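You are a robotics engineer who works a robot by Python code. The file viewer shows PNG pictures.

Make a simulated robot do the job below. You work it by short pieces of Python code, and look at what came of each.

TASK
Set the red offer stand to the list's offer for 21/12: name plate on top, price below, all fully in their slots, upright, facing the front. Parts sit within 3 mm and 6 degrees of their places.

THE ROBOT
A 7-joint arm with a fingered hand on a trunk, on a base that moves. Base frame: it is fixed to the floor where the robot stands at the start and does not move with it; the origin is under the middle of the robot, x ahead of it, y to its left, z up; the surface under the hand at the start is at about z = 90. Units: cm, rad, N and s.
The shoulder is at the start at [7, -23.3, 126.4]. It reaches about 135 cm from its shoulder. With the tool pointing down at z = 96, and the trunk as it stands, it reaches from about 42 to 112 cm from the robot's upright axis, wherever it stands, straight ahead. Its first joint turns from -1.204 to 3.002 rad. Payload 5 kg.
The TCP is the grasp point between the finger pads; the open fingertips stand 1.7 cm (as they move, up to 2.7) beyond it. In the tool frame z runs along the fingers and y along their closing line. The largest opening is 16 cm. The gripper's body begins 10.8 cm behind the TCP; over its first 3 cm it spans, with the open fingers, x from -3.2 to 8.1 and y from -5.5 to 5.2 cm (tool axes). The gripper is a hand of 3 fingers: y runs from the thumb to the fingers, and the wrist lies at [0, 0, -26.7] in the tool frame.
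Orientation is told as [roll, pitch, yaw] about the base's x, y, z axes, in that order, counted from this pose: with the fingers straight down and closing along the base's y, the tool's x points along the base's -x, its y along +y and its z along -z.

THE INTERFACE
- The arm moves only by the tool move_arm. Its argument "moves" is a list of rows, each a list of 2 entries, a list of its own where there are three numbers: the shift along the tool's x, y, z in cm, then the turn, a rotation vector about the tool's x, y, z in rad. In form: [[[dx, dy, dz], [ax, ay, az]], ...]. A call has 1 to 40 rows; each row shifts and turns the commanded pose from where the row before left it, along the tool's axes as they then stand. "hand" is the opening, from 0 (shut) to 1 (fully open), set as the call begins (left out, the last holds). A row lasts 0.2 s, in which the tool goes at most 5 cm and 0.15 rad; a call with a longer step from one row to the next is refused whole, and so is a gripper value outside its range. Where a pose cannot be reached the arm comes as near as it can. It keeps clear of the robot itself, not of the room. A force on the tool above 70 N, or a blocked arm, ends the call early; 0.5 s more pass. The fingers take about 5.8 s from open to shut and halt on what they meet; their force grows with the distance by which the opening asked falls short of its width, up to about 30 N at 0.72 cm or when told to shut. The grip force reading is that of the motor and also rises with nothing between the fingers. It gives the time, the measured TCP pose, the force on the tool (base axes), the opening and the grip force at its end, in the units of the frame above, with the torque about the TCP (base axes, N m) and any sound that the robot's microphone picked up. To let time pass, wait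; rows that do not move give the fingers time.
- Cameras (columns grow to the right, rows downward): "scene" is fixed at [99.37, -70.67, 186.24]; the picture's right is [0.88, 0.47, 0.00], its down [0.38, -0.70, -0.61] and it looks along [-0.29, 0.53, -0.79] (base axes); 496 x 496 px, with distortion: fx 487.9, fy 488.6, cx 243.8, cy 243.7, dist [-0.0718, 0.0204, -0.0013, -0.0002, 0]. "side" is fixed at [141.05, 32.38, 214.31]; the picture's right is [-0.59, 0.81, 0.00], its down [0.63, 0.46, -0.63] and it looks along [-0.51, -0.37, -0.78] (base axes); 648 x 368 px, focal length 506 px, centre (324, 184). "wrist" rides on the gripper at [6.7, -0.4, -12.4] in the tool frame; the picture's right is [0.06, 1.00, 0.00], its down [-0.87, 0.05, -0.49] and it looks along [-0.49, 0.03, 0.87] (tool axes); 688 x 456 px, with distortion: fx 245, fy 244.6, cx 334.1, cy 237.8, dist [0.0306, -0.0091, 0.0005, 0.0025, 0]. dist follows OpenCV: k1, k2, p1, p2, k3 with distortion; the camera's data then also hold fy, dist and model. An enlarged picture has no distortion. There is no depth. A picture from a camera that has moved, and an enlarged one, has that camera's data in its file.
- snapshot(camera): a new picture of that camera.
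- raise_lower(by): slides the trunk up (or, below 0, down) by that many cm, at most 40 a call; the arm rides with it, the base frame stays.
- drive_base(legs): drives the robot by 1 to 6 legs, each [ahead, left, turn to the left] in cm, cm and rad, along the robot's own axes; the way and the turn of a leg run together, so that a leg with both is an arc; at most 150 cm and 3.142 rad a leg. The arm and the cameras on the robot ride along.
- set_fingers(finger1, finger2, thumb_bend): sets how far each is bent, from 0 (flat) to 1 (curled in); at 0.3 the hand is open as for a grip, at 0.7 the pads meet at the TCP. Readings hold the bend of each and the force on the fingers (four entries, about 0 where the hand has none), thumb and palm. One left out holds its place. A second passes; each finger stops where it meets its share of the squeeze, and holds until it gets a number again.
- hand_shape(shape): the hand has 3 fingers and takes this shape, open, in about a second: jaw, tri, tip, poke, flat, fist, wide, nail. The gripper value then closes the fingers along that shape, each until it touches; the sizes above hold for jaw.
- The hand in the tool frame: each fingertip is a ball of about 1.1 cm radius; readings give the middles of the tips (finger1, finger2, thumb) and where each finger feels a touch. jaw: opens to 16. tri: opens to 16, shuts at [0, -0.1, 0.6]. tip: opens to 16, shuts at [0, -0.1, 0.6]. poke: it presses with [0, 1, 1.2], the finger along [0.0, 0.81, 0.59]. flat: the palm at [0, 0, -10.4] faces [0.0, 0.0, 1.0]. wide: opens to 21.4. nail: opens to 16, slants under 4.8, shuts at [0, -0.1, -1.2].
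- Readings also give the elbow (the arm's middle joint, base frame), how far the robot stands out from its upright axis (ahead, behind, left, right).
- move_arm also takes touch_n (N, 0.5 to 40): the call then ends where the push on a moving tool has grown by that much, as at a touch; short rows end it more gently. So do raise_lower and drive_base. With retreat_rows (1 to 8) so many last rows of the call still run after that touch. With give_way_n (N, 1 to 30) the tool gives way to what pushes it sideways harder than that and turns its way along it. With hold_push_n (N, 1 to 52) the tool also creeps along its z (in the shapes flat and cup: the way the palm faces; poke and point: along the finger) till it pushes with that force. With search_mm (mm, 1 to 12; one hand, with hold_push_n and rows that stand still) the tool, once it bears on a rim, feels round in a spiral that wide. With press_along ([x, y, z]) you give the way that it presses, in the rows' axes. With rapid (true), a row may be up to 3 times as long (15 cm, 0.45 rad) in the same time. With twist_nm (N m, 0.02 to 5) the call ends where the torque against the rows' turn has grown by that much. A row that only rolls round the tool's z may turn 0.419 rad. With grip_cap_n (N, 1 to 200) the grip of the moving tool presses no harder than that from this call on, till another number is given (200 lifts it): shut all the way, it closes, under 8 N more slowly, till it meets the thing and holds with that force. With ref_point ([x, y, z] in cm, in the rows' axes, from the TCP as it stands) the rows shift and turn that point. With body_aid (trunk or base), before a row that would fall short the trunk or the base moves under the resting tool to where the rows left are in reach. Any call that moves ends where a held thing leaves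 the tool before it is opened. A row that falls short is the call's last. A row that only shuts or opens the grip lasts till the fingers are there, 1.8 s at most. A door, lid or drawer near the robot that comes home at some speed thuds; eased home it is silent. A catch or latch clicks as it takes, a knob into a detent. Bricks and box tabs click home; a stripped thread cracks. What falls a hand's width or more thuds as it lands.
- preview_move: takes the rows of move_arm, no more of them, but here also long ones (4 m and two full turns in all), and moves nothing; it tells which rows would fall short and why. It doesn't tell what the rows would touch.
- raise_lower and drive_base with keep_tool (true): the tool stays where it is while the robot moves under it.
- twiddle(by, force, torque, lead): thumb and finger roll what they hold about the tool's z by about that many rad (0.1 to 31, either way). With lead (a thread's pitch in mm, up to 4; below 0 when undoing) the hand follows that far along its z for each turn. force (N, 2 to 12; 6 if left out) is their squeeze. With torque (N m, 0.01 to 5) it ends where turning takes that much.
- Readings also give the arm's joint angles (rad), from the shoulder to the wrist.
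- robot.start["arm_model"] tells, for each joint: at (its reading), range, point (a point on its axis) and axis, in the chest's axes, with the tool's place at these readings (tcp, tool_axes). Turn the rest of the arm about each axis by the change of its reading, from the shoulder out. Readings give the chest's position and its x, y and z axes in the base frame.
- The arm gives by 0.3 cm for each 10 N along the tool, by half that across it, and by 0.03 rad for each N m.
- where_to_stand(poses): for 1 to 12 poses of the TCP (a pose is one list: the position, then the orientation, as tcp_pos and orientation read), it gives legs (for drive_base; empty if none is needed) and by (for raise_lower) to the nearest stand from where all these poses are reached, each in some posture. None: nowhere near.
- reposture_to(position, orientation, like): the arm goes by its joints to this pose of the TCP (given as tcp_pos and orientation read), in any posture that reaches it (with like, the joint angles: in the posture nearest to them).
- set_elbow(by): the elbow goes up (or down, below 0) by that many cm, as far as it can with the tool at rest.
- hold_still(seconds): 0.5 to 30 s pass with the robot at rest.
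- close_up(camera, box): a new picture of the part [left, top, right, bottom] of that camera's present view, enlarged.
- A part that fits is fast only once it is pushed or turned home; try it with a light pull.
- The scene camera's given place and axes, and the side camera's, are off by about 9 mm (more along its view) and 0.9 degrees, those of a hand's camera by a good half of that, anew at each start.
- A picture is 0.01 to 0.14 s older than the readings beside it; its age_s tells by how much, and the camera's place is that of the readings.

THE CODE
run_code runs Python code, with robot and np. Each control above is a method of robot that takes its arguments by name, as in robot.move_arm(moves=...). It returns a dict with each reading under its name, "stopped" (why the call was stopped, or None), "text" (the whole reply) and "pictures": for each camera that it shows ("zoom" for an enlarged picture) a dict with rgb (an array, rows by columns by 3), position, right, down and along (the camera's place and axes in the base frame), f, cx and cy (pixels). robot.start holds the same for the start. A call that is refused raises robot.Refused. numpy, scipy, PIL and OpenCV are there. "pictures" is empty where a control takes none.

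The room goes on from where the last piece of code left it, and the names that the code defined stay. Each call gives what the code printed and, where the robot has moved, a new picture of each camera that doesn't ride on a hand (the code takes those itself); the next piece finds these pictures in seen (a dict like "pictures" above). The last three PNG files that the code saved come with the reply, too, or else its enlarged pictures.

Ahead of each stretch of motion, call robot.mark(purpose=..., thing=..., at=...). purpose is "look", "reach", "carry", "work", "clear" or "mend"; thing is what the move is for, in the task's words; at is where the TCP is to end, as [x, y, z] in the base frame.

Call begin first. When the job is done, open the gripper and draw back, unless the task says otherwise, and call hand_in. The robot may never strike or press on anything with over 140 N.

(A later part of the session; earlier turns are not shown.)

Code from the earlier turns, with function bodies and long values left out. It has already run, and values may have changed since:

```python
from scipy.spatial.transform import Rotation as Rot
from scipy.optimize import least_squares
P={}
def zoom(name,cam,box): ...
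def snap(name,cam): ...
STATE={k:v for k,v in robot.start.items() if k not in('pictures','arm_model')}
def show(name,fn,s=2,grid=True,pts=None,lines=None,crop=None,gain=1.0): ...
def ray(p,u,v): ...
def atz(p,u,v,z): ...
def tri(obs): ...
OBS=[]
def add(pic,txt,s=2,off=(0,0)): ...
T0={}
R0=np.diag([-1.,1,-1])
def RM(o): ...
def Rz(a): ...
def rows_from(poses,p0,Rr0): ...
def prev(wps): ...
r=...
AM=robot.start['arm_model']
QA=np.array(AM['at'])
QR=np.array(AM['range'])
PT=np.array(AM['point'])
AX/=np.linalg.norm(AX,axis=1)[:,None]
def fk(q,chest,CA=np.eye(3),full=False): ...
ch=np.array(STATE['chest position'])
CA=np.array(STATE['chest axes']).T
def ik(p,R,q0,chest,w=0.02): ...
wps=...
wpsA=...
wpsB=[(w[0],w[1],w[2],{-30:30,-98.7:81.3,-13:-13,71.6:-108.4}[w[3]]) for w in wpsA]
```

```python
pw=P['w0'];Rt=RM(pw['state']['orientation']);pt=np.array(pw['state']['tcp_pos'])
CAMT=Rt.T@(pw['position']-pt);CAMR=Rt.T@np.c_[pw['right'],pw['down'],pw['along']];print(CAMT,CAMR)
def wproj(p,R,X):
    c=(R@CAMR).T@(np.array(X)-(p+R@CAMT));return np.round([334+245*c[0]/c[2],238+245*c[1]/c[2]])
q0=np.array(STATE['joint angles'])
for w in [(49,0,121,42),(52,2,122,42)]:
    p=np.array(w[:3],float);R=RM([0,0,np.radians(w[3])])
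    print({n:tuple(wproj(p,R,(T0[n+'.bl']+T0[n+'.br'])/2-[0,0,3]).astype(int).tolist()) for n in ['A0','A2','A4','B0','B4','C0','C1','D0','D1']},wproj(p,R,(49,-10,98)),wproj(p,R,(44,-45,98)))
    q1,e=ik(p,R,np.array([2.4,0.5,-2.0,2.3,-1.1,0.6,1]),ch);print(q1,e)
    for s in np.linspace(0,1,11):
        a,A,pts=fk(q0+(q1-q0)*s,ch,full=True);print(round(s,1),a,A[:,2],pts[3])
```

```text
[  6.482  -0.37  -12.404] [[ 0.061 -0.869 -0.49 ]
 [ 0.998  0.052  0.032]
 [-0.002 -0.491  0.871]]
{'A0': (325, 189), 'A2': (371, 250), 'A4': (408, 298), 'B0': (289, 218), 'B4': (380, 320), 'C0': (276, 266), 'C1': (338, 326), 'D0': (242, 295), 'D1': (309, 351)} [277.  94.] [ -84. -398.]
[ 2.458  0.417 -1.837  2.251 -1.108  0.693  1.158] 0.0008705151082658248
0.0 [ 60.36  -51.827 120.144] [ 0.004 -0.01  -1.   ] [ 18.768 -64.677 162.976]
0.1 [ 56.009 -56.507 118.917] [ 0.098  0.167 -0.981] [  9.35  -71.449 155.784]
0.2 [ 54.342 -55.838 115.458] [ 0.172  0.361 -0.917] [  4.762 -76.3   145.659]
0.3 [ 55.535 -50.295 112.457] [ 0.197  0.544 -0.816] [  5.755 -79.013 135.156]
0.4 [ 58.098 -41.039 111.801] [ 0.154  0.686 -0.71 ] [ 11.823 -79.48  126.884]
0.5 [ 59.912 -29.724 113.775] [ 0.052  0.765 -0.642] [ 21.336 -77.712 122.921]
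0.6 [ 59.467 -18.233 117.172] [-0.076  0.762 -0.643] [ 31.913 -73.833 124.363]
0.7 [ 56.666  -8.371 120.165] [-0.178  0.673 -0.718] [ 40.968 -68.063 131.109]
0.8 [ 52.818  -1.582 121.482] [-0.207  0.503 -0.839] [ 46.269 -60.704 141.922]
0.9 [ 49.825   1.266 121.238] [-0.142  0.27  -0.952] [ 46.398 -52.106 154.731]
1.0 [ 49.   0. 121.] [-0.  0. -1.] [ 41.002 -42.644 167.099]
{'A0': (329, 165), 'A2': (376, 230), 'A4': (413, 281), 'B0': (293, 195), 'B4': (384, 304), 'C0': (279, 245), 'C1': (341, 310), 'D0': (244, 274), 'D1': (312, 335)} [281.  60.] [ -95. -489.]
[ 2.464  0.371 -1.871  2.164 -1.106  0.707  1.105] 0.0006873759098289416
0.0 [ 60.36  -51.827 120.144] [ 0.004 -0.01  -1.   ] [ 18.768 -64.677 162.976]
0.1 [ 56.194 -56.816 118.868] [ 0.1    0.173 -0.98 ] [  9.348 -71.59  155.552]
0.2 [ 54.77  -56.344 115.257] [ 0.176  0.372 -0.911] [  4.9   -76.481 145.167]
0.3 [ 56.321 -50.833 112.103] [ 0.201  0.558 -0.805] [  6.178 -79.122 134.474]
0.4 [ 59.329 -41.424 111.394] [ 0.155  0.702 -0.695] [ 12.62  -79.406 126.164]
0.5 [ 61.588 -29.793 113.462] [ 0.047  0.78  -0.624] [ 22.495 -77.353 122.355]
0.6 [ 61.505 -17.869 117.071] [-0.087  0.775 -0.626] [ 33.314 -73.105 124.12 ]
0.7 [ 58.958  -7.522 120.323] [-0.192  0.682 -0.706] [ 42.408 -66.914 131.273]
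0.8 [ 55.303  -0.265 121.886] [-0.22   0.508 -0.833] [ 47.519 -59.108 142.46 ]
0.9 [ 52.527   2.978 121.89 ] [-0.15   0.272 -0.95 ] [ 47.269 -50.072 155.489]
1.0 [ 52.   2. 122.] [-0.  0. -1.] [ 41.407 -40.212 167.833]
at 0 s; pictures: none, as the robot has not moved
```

```python
LOG=[]
def upd(r,pr=True):
    global STATE
    STATE={k:v for k,v in r.items() if k not in('pictures',)};LOG.append(STATE)
    if pr: print(r['text'])
    return r
c=ch+[0,0,12];p=np.array([49,0,125.]);R=RM([0,0,np.radians(42)])
q1,e=ik(p,R,np.array([2.3,0.5,-2.0,2.3,-1.1,0.6,1]),c);print(q1,e)
zs=[]
for s in np.linspace(0,1,21):
    a,A=fk(q0+(q1-q0)*s,c);zs.append((a[2],(a+A@[0,-10.4,1.7])[2]))
print(np.min(zs,0))
robot.mark(purpose='reach',thing='name plate',at=[49,0,125])
r=upd(robot.raise_lower(by=12))
r=upd(robot.reposture_to(position=p.tolist(),orientation=[0,0,float(np.radians(42))],like=q1.tolist()))
snap('w1','wrist');show('w1','z1.png')
```

```text
[ 2.344  0.394 -1.869  2.313 -1.079  0.531  1.213] 0.0011335206881125796
[120.03  111.701]
time: 2.0
tcp_pos: [60.71, -52.48, 131.17]
orientation: [0.002, 0.001, 0.0]
wrist_force: [0.3, 0.1, -0.3]
wrist_torque: [-0.01, 0.02, -0.01]
opening: 15.97
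grip_force: 0.1
shape: jaw
bend: [0.3, 0.3, 0.3]
finger forces: [0.0, 0.1, 0.0, 0.0, 0.0, 0.0]
fingertips: [[1.49, 8.98, 0.69], [-1.54, 9.07, 0.75], [-0.06, -9.18, 0.47]]
joint angles: [-0.223, 2.29, 0.288, 1.974, -1.25, 0.627, 0.698]
elbow: [18.99, -64.86, 174.83]
trunk travel left (down, up): [-77.4, 16.6]
robot x, y, heading: [0.12, 0.04, 0.001]
stands out: [67.1, 28.0, 28.0, 75.9]
chest position: [0.47, -0.79, 138.48]
chest axes: [[1.0, 0.0, -0.0029], [0.0, 1.0, 0.0054], [0.0029, -0.0054, 1.0]]
time: 14.5
tcp_pos: [49.06, 0.07, 124.96]
orientation: [0.003, 0.003, 0.731]
wrist_force: [0.7, 0.0, -0.8]
wrist_torque: [-0.03, 0.0, -0.02]
opening: 15.98
grip_force: 0.1
shape: jaw
bend: [0.3, 0.3, 0.3]
finger forces: [0.0, 0.0, 0.0, 0.0, 0.1, 0.0]
fingertips: [[1.47, 8.97, 0.53], [-1.49, 8.99, 0.64], [-0.06, -9.18, 0.47]]
joint angles: [2.309, 0.398, -1.813, 2.314, -1.134, 0.536, 1.22]
elbow: [46.82, -41.88, 173.81]
trunk travel left (down, up): [-77.4, 16.6]
robot x, y, heading: [0.12, 0.04, 0.001]
stands out: [57.1, 28.0, 28.0, 50.8]
chest position: [0.54, -0.35, 138.37]
chest axes: [[1.0, 0.0, -0.0037], [0.0, 1.0, 0.0025], [0.0037, -0.0025, 1.0]]
at 14 s; pictures: scene, side, z1.png
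```

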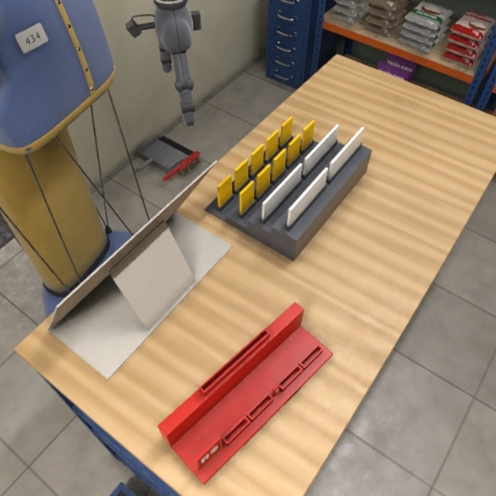

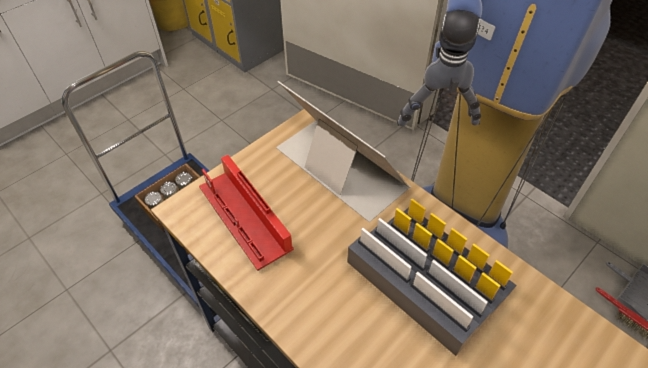

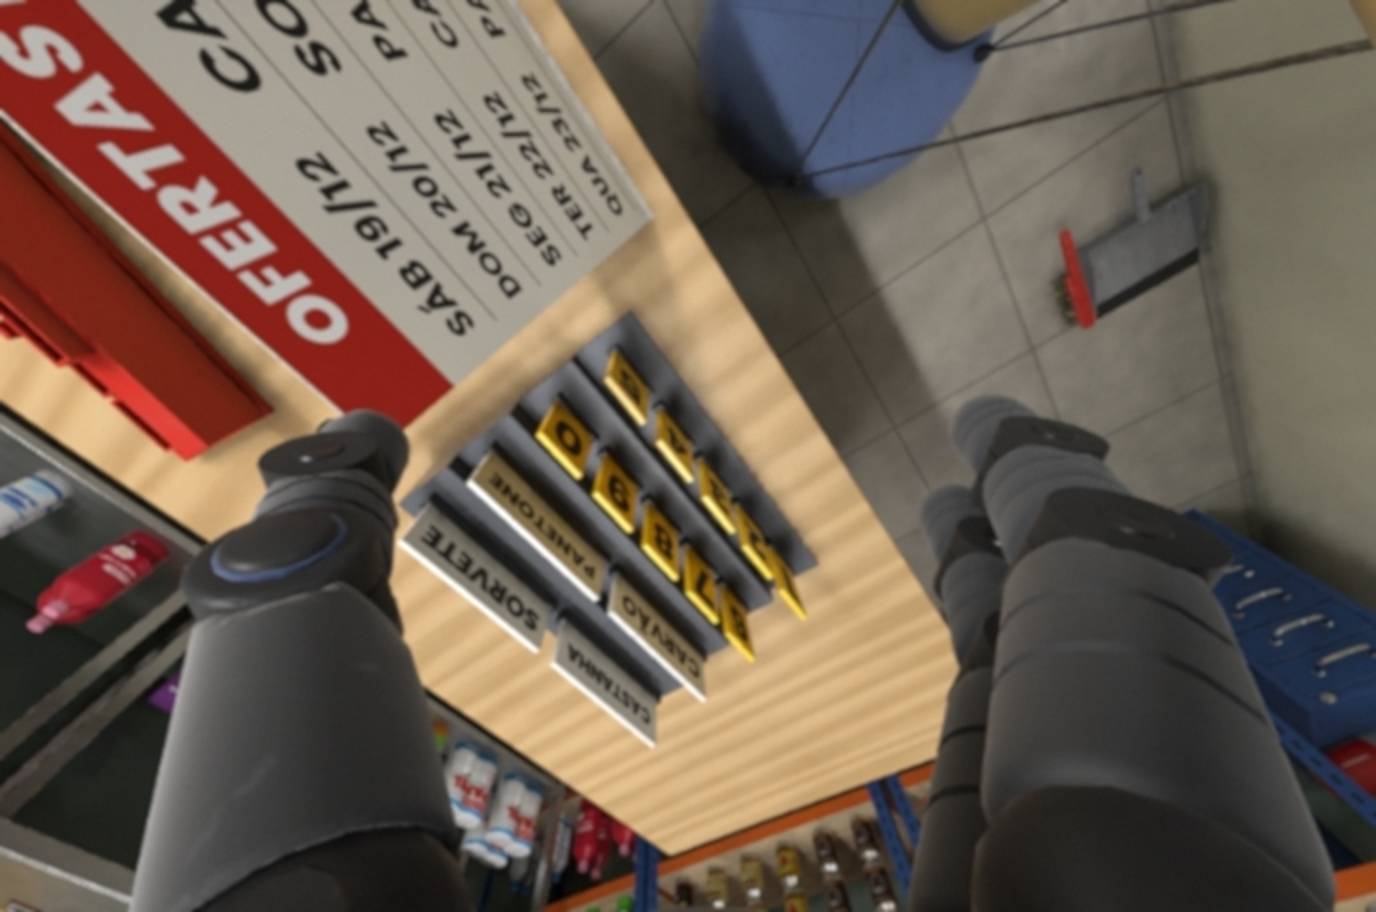

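```python
zoom('w1A','wrist',[195,160,385,286]);zoom('w1B','wrist',[245,250,435,376]);zoom('w1C','wrist',[0,120,180,240])
show('w1A','z1.png',gain=1.2);show('w1B','z2.png',gain=1.2);show('w1C','z3.png',gain=1.4)
```

```text
at 14 s; pictures: z1.png, z2.png, z3.png
```

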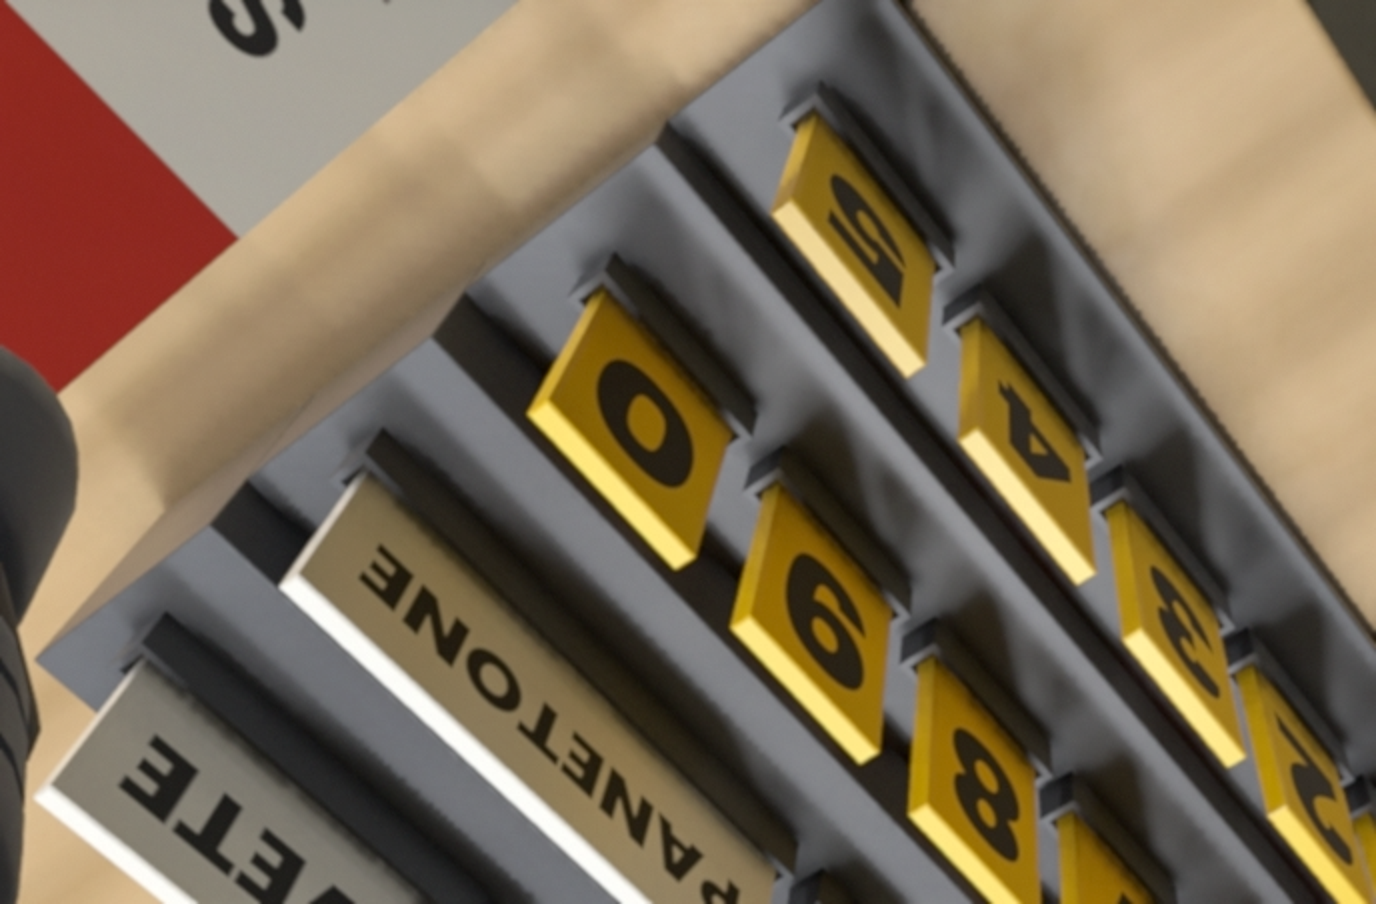

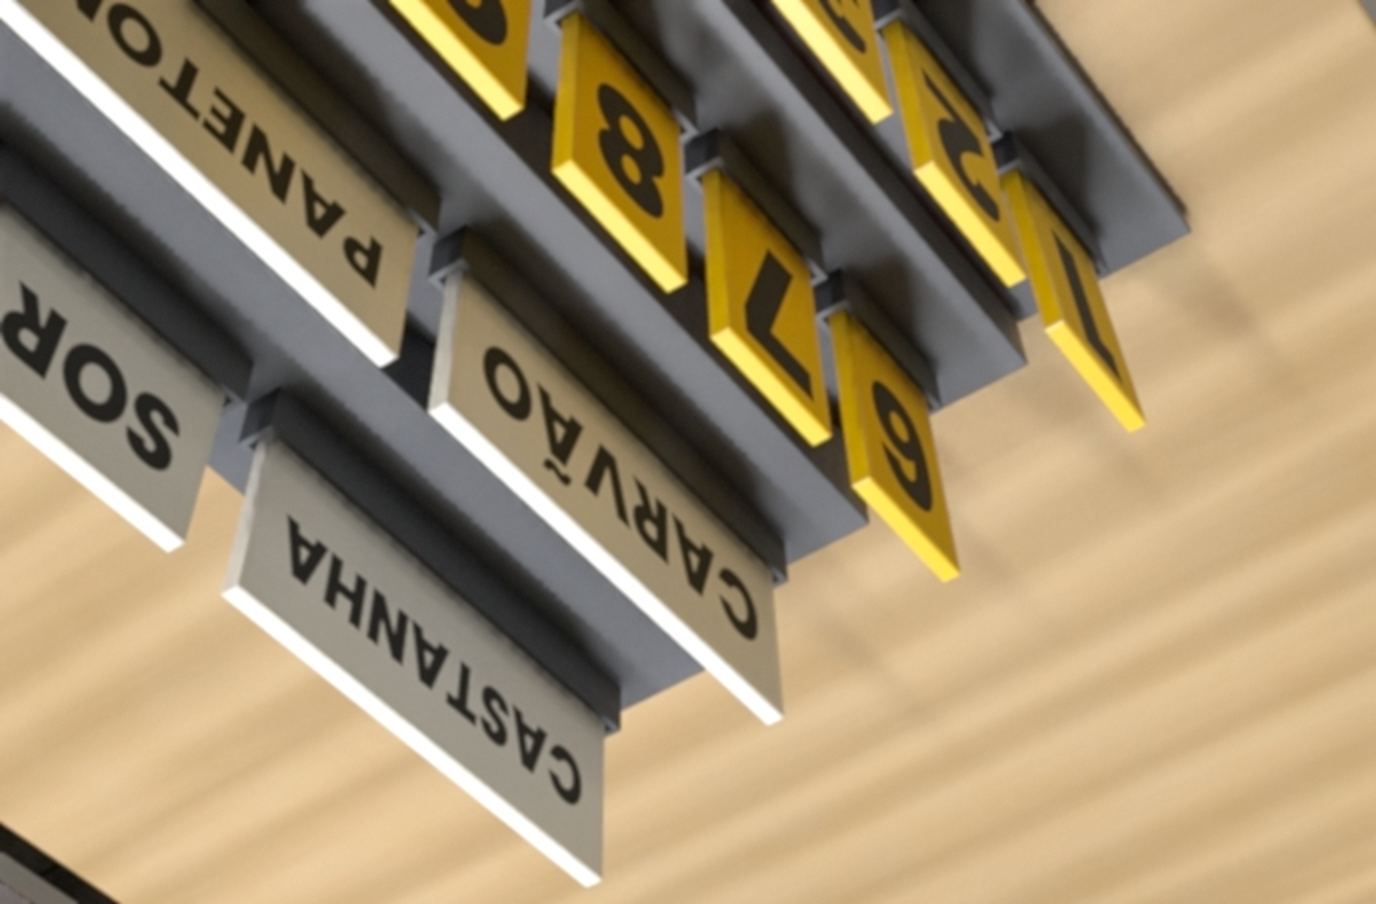

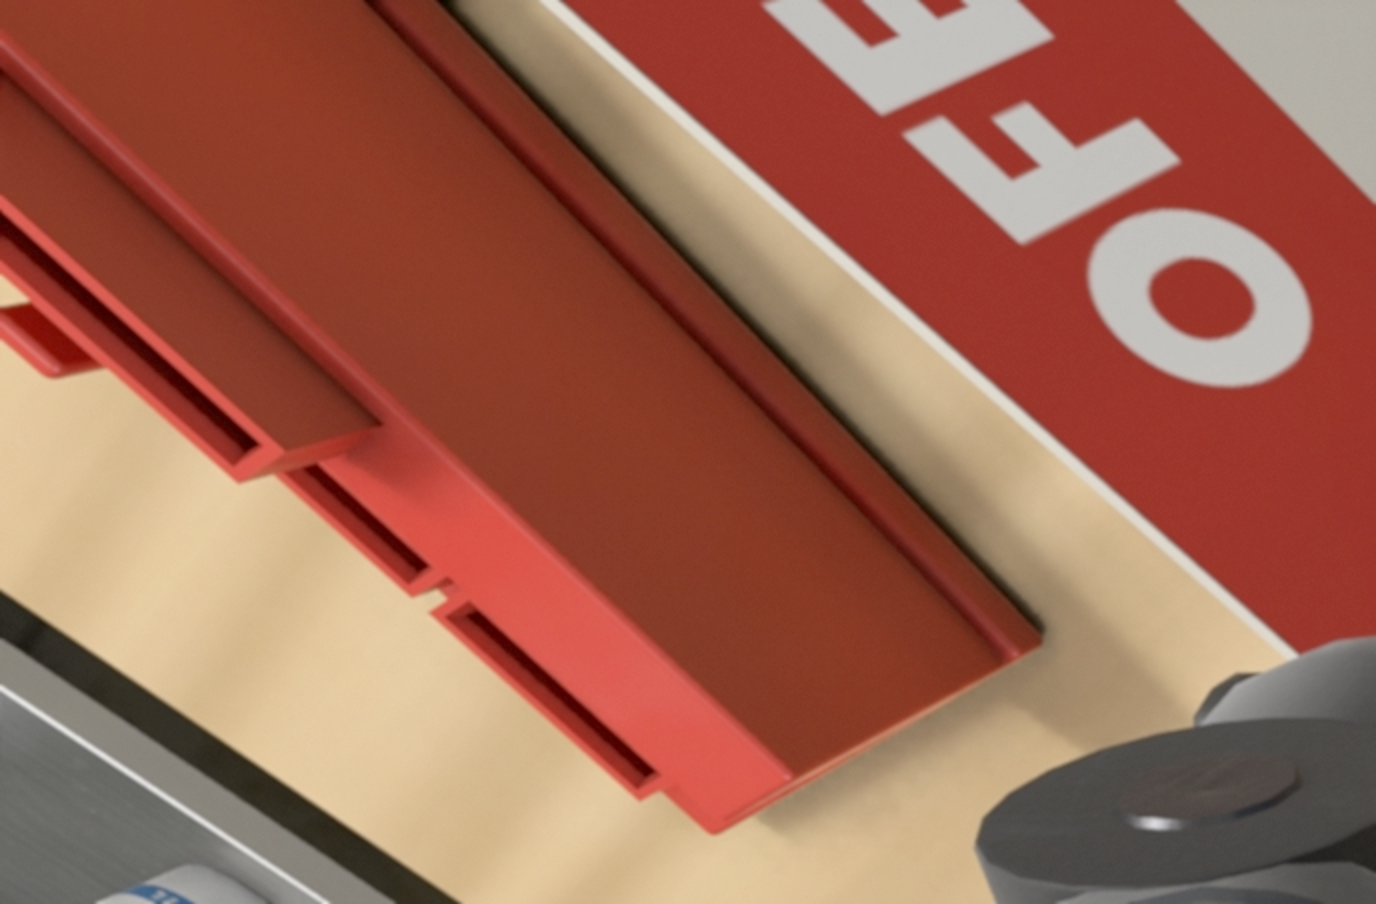

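```python
add('w1A','A0 bl 787 201 fl 772 214 br 925 366 fr 908 378; A1 bl 976 428 fl 958 440 br 1096 574 fr 1078 586; A2 bl 1140 627 fl 1122 638 br 1246 758 fr 1229 769; B0 bl 543 399 fl 526 412 br 695 558 fr 677 571; B1 bl 747 615 fl 729 628 br 880 753 fr 862 765; B2 bl 926 803 fl 908 815; C0 bl 296 572 fl 279 586; D0 bl 53 784 fl 35 797; X rtl 37 659')
add('w1B','A3 bl 932 163 fl 915 173 br 1026 279 fr 1009 288; A4 bl 1063 320 fl 1046 329 br 1146 424 fr 1129 432; B2 bl 570 161 fl 552 172 br 686 283 fr 668 293; B3 bl 729 327 fl 711 337 br 832 437 fr 814 446; B4 bl 870 477 fl 852 486 br 961 573 fr 944 582; C0 br 399 357 fr 381 367; C1 bl 447 401 fl 429 411 br 784 715 fr 767 724; D0 br 185 542 fr 168 552; D1 bl 240 586 fl 223 595 br 603 878 fr 587 887')
add('w1C','N br 285 451 fr 239 484 br0 383 425; d3 fr 413 597; d4 fl 429 612 fr 640 799')
PAR={'c_scene':np.zeros(6),'c_side':np.zeros(6),'c_wrist':np.zeros(6),
 'st':np.array([88.3,-37,93,-0.32]),'sl':np.array([6.0,1.45,17.1,1.5]),'sd':np.array([-10.7,-4.3,4.3]),'sN':np.array([-8,-3.2,7.]),
 'tile':np.array([5,.6,16.]),'rz':np.array([98.5,100.5,102.3,105]),'X.easel':T0['X.easel'].copy(),'X.rtl':T0['X.rtl'].copy(),'X.rtr':T0['X.rtr'].copy()}
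TILES=[a+str(i) for a in 'AB' for i in range(5)]+['C0','C1','D0','D1']
for n in TILES: PAR[n]=np.r_[np.mean([T0[n+'.'+c] for c in('bl','br','fl','fr')],0)[:2],-0.152]
for n in T0:
    if n[0]=='s': PAR[n]=T0[n].copy()
def slotc(n,A):
    st=A['st'];R=Rz(st[3])
    if n=='N': return st[:3]+R@A['sN']
    d=list(A['sd'])+[-A['sd'][0]];return st[:3]+R@[0,d[int(n[1])-1],0]
def point(n,A):
    if n in A: return A[n]
    o,c=n.split('.');sx=.5 if c[0]=='f' else -.5;sy=.5 if c[1]=='r' else -.5
    if o in TILES:
        t=A[o];W=A['tile'][0] if o[0] in 'AB' else A['tile'][2];ca,sa=np.cos(t[2]),np.sin(t[2]);x,y=sx*A['tile'][1],sy*W
        return np.array([t[0]+ca*x-sa*y,t[1]+sa*x+ca*y,A['rz']['ABCD'.index(o[0])]])
    L=A['sl'][2] if o=='N' else A['sl'][0]
    return slotc(o,A)+Rz(A['st'][3])@[sx*A['sl'][1],sy*L,-A['sl'][3] if c[-1]=='0' else 0]
def campose(p,A=None):
    A=A or PAR
    C=np.c_[p['right'],p['down'],p['along']];e=A['c_'+p['cam']]
    k='t_%.1f'%p['state']['time']
    if p['cam']=='wrist' and k in A: e=e+A[k]
    return np.array(p['position'])+C@e[:3],C@Rot.from_rotvec(e[3:]).as_matrix()
def proj(p,X,A=None,cp=None):
    o,C=cp or campose(p,A);c=(np.asarray(X)-o)@C
    return np.stack([p['cx']+p['f']*c[...,0]/c[...,2],p['cy']+p['f']*c[...,1]/c[...,2]],-1)
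def cal(p):
    q=dict(p);o,C=campose(p);q['position']=o;q['right'],q['down'],q['along']=C.T;return q
EXTRA=[]
def bundle(pr=True):
    for o in OBS:
        p=P[o[0]]
        if p['cam']=='wrist': PAR.setdefault('t_%.1f'%p['state']['time'],np.zeros(6))
    obs=[o for o in OBS if (o[1] in PAR or o[1][0] not in 'sX')]
    keys=list(PAR);sz=np.cumsum([0]+[len(PAR[k]) for k in keys])
    un=lambda x:{k:x[sz[i]:sz[i+1]] for i,k in enumerate(keys)}
    pics=sorted(set(o[0] for o in obs));grp={k:[o for o in obs if o[0]==k] for k in pics};nm=set(o[1] for o in obs)
    uv={k:np.array([o[2:4] for o in grp[k]]) for k in pics}
    def f(x):
        A=un(x);X={n:point(n,A) for n in nm}
        r=[((proj(P[k],np.array([X[o[1]] for o in grp[k]]),A)-uv[k])/0.6).ravel() for k in pics]
        r+=[A['c_scene']/[.6,.6,.9,.01,.01,.01],A['c_side']/[.6,.6,.9,.01,.01,.01],A['c_wrist']/[.3,.3,.5,.006,.006,.006]]
        r+=[A[k]/[.04,.04,.04,.001,.001,.001] for k in keys if k.startswith('t_')]
        r+=[g(A) for g in EXTRA]
        return np.concatenate(r)
    s=least_squares(f,np.concatenate([PAR[k] for k in keys]),loss='soft_l1',f_scale=2.5,x_scale='jac',max_nfev=40)
    PAR.update({k:v.copy() for k,v in un(s.x).items()})
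    sd=un(np.sqrt(np.diag(np.linalg.pinv(s.jac.T@s.jac))))
    for k in pics:
        e=np.array([proj(P[k],point(o[1],PAR))-o[2:4] for o in grp[k]]);n=np.linalg.norm(e,axis=1)
        print(k,'rms %.2f'%np.sqrt((n**2).mean()),e.mean(0),[(o[1],round(float(a),1)) for o,a in zip(grp[k],n) if a>2])
    if pr:
        for k in keys: print(k,PAR[k],sd[k])
    return sd
sd=bundle()
```

```text
scA rms 1.12 [0.021 0.324] [('d1.fl', 2.6)]
scB rms 0.88 [-0.097  0.01 ] []
scC rms 0.73 [-0.014 -0.186] []
scD rms 0.54 [ 0.05  -0.023] []
scE rms 0.37 [0.004 0.016] []
scF rms 0.42 [-0.007  0.052] []
siA rms 0.52 [0.139 0.073] []
siB rms 0.61 [-0.044 -0.24 ] []
siC rms 0.55 [-0.085  0.251] []
siD rms 0.43 [-0.003 -0.067] []
siE rms 0.48 [ 0.001 -0.002] []
siF rms 0.38 [0.038 0.205] []
w0A rms 1.22 [0.039 0.094] [('d2.fr', 2.5)]
w0B rms 0.86 [-0.009 -0.13 ] []
w1A rms 0.90 [0.008 0.146] []
w1B rms 0.64 [-0.016 -0.122] []
w1C rms 0.56 [0.008 0.021] []
c_scene [ 1.011 -0.106  1.245 -0.006  0.009  0.013] [0.334 0.297 0.385 0.001 0.002 0.002]
c_side [ 0.439  0.167  0.671 -0.001 -0.011 -0.007] [0.42  0.386 0.544 0.001 0.002 0.002]
c_wrist [-0.306  0.072 -0.428  0.001 -0.002  0.01 ] [0.175 0.219 0.362 0.001 0.002 0.002]
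st [ 89.783 -36.915  93.742  -0.318] [0.346 0.256 0.412 0.003]
sl [ 5.886  1.432 16.858  1.933] [0.021 0.008 0.058 0.02 ]
sd [-10.484  -4.206   4.204] [0.035 0.017 0.017]
sN [-7.792 -2.988  7.077] [0.032 0.014 0.027]
tile [ 5.007  0.548 16.009] [0.018 0.006 0.055]
rz [ 99.658 101.646 103.112 105.605] [0.416 0.409 0.404 0.397]
X.easel [64.776 -7.988 90.664] [0.284 0.228 0.43 ]
X.rtl [79.772 -5.361 98.758] [0.324 0.26  0.408]
X.rtr [85.444 31.044 98.886] [0.376 0.341 0.41 ]
A0 [57.032  2.658 -0.152] [0.264 0.23  0.005]
A1 [58.094  9.552 -0.155] [0.275 0.247 0.005]
A2 [59.157 16.456 -0.155] [0.287 0.265 0.005]
A3 [60.241 23.388 -0.154] [0.299 0.283 0.005]
A4 [61.297 30.298 -0.159] [0.311 0.303 0.005]
B0 [63.734  1.609 -0.156] [0.28  0.24  0.005]
B1 [64.802  8.51  -0.15 ] [0.29  0.256 0.005]
B2 [65.877 15.435 -0.152] [0.301 0.273 0.005]
B3 [66.928 22.354 -0.157] [0.313 0.291 0.005]
B4 [68.013 29.273 -0.155] [0.325 0.309 0.005]
C0 [71.208  5.508 -0.154] [0.304 0.261 0.003]
C1 [73.959 23.301 -0.154] [0.332 0.304 0.003]
D0 [77.932  4.475 -0.155] [0.321 0.271 0.003]
D1 [80.669 22.285 -0.155] [0.347 0.313 0.003]
sA4.fr [62.387 33.055 92.877] [0.325 0.313 0.432]
sB0.fl [63.892 -1.429 94.806] [0.285 0.237 0.425]
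sB0.fl0 [63.87  -1.389 93.255] [0.286 0.237 0.428]
sB4.fr [69.087 31.991 94.884] [0.338 0.319 0.425]
sC0.fl [70.557 -2.966 97.975] [0.299 0.246 0.413]
sC0.fl0 [70.508 -2.894 96.445] [0.3   0.246 0.416]
sC1.fr [75.871 31.501 98.049] [0.352 0.328 0.415]
sD0.fl [ 77.263  -3.945 100.429] [0.316 0.257 0.407]
sD0.fl0 [77.241 -3.916 98.9  ] [0.317 0.257 0.41 ]
sD1.fr [ 82.567  30.466 100.506] [0.367 0.335 0.408]
t_0.0 [-0.007 -0.002  0.001 -0.     0.    -0.001] [0.04  0.039 0.038 0.001 0.001 0.001]
t_14.5 [ 0.001  0.004 -0.004  0.    -0.     0.001] [0.04  0.039 0.038 0.001 0.001 0.001]
at 14 s; pictures: none, as the robot has not moved
```

```python
pw=P['w1'];Rt=RM(pw['state']['orientation']);pt=np.array(pw['state']['tcp_pos'])
print(Rt.T@(pw['position']-pt),Rot.from_matrix(CAMR.T@Rt.T@np.c_[pw['right'],pw['down'],pw['along']]).as_rotvec())
CMD=[np.array([49,0,125.]),np.array([0,0,np.radians(42)])]
from math import comb
def bez(C,t):
    n=len(C)-1;return sum(comb(n,i)*((1-t)**(n-i)*t**i)[:,None]*C[i] for i in range(n+1))
def plan(ctrl,n=None,vmax=4.0,wmax=0.135):
    C=[np.r_[CMD[0],CMD[1]]]+[np.array(c,float) for c in ctrl]
    B=bez(C,np.linspace(0,1,600));d=np.diff(B,axis=0)
    ds=np.maximum(np.linalg.norm(d[:,:3],axis=1)/vmax,np.linalg.norm(d[:,3:],axis=1)/wmax)+1e-9;S=np.r_[0,np.cumsum(ds)]
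    n=max(n or 0,int(np.ceil(S[-1]+3)))
    v=np.minimum(1,np.minimum(np.arange(1,n+1),np.arange(n,0,-1))/4.);s=np.cumsum(v)/v.sum()*S[-1]
    return np.stack([np.interp(s,S,B[:,i]) for i in range(6)],1)
def brief(r):
    print('t',r['time'],'stopped',r['stopped'],'| tcp',r['tcp_pos'],r['orientation'],'| cmd',CMD[0],CMD[1]);print('  F',r['wrist_force'],'M',r['wrist_torque'],'open',r['opening'],'grip',r['grip_force'],r['finger forces'],r['fingertips']);print('  q',r['joint angles'],'chest',r['chest position'])
    ex={k:v for k,v in r.items() if k not in robot.start and k!='pictures'}
    if ex: print('  ',ex)
def mkrows(W): return rows_from([(w[:3],RM(w[3:])) for w in W],CMD[0],RM(CMD[1]))
def run(W,**kw):
    W=np.array(W,float);r=robot.move_arm(moves=mkrows(W),**kw);upd(r,False)
    if r['stopped'] is None: CMD[0]=W[-1,:3].copy();CMD[1]=W[-1,3:].copy()
    else:
        print(r['text']);CMD[0]=np.array(r['tcp_pos'],float);CMD[1]=np.array(r['orientation'],float)
    brief(r);return r
YR=np.pi/2-0.154
W=plan([[66,6,126,0,0,1.25],[71.2,5.5,121,0,0,YR],[71.2,5.5,107.5,0,0,YR]],n=22)
print(robot.preview_move(moves=mkrows(W))['text'])
robot.mark(purpose='reach',thing='name plate PANETONE',at=[71.2,5.5,107.5])
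r=run(W,hand=0.19)
snap('w2','wrist');show('w2','z1.png')
```

```text
[  6.772  -0.613 -12.432] [-0.001  0.001 -0.003]
every row is in reach
fingertips at the last pose, as now bent (base frame): [[62.1, 5.4, 106.9], [62.5, 8.4, 106.9], [80.3, 4.1, 107.0]]
t 19.1 stopped None | tcp [71.05, 5.54, 107.47] [0.007, 0.0, 1.413] | cmd [ 71.2   5.5 107.5] [0.    0.    1.417]
  F [-0.2, -0.2, -0.4] M [-0.02, 0.0, -0.03] open 3.11 grip 0.1 [0.0, 0.0, 0.0, 0.1, 0.1, 0.1] [[1.47, 2.6, 0.6], [-1.47, 2.53, 0.55], [-0.03, -2.73, 0.51]]
  q [2.063, 0.188, -2.126, 1.826, -1.016, 0.36, 0.188] chest [0.61, -0.32, 138.34]
   {"joints allow a turn about the tool's z of": [2.793, -3.316]}
at 19 s; pictures: scene, side, z1.png
```

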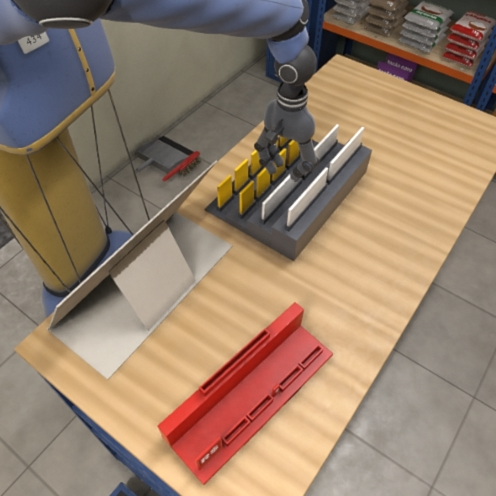

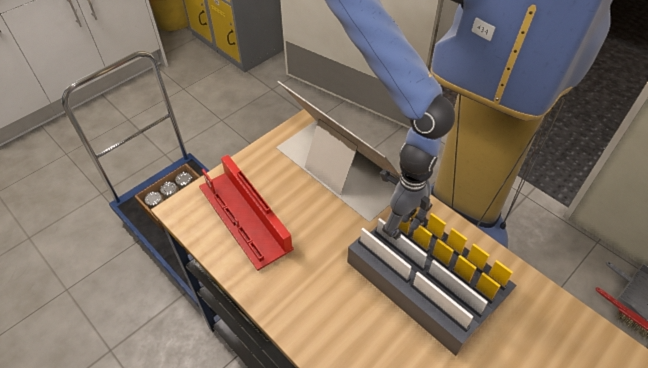

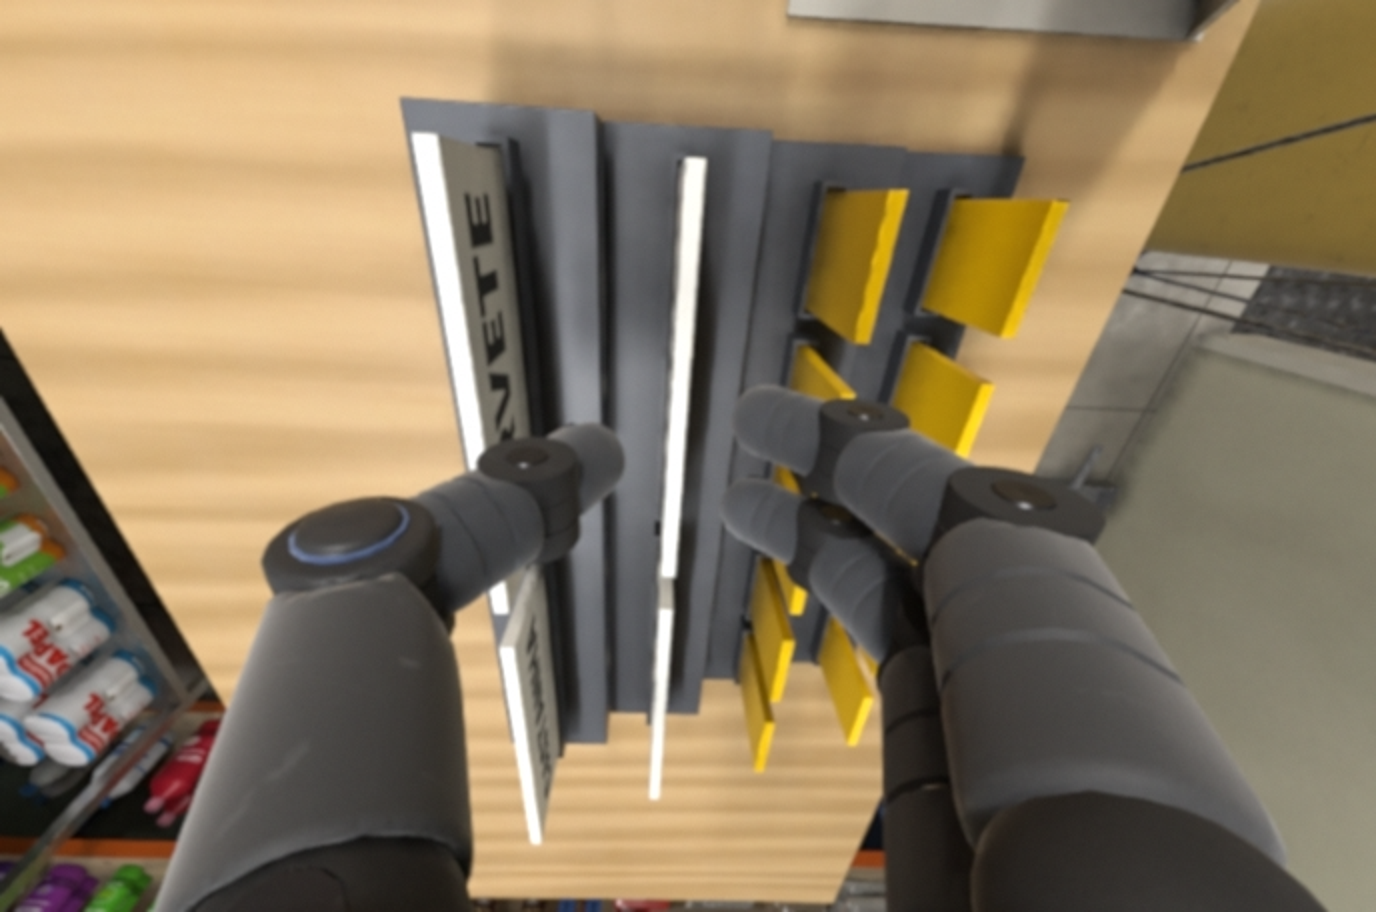

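```python
def camchk(n):
    pw=P[n];Rt=RM(pw['state']['orientation']);pt=np.array(pw['state']['tcp_pos'])
    print(n,pw['position'],Rt.T@(pw['position']-pt),Rot.from_matrix(CAMR.T@Rt.T@np.c_[pw['right'],pw['down'],pw['along']]).as_rotvec())
zoom('w2A','wrist',[190,40,380,166]);zoom('w2B','wrist',[360,85,550,211]);zoom('w2C','wrist',[230,280,450,426])
for n in['w0','w1','w2','w2A','w2B']:camchk(n)
print(RM(CMD[1]).T@(P['w2']['position']-CMD[0]))
show('w2A','z1.png');show('w2B','z2.png');show('w2C','z3.png')
```

```text
w0 [ 54.17 -52.79 131.64] [  6.482  -0.37  -12.404] [ 0.  0. -0.]
w1 [ 44.48  -4.91 137.41] [  6.772  -0.613 -12.432] [-0.001  0.001 -0.003]
w2 [ 70.63  -1.26 119.93] [  6.782  -0.567 -12.464] [ 0.001 -0.001 -0.004]
w2A [ 70.63  -1.26 119.93] [  6.782  -0.567 -12.464] [ 0.001 -0.001 -0.004]
w2B [ 70.63  -1.26 119.93] [  6.782  -0.567 -12.464] [ 0.001 -0.001 -0.004]
[  6.767  -0.474 -12.43 ]
at 19 s; pictures: z1.png, z2.png, z3.png
```

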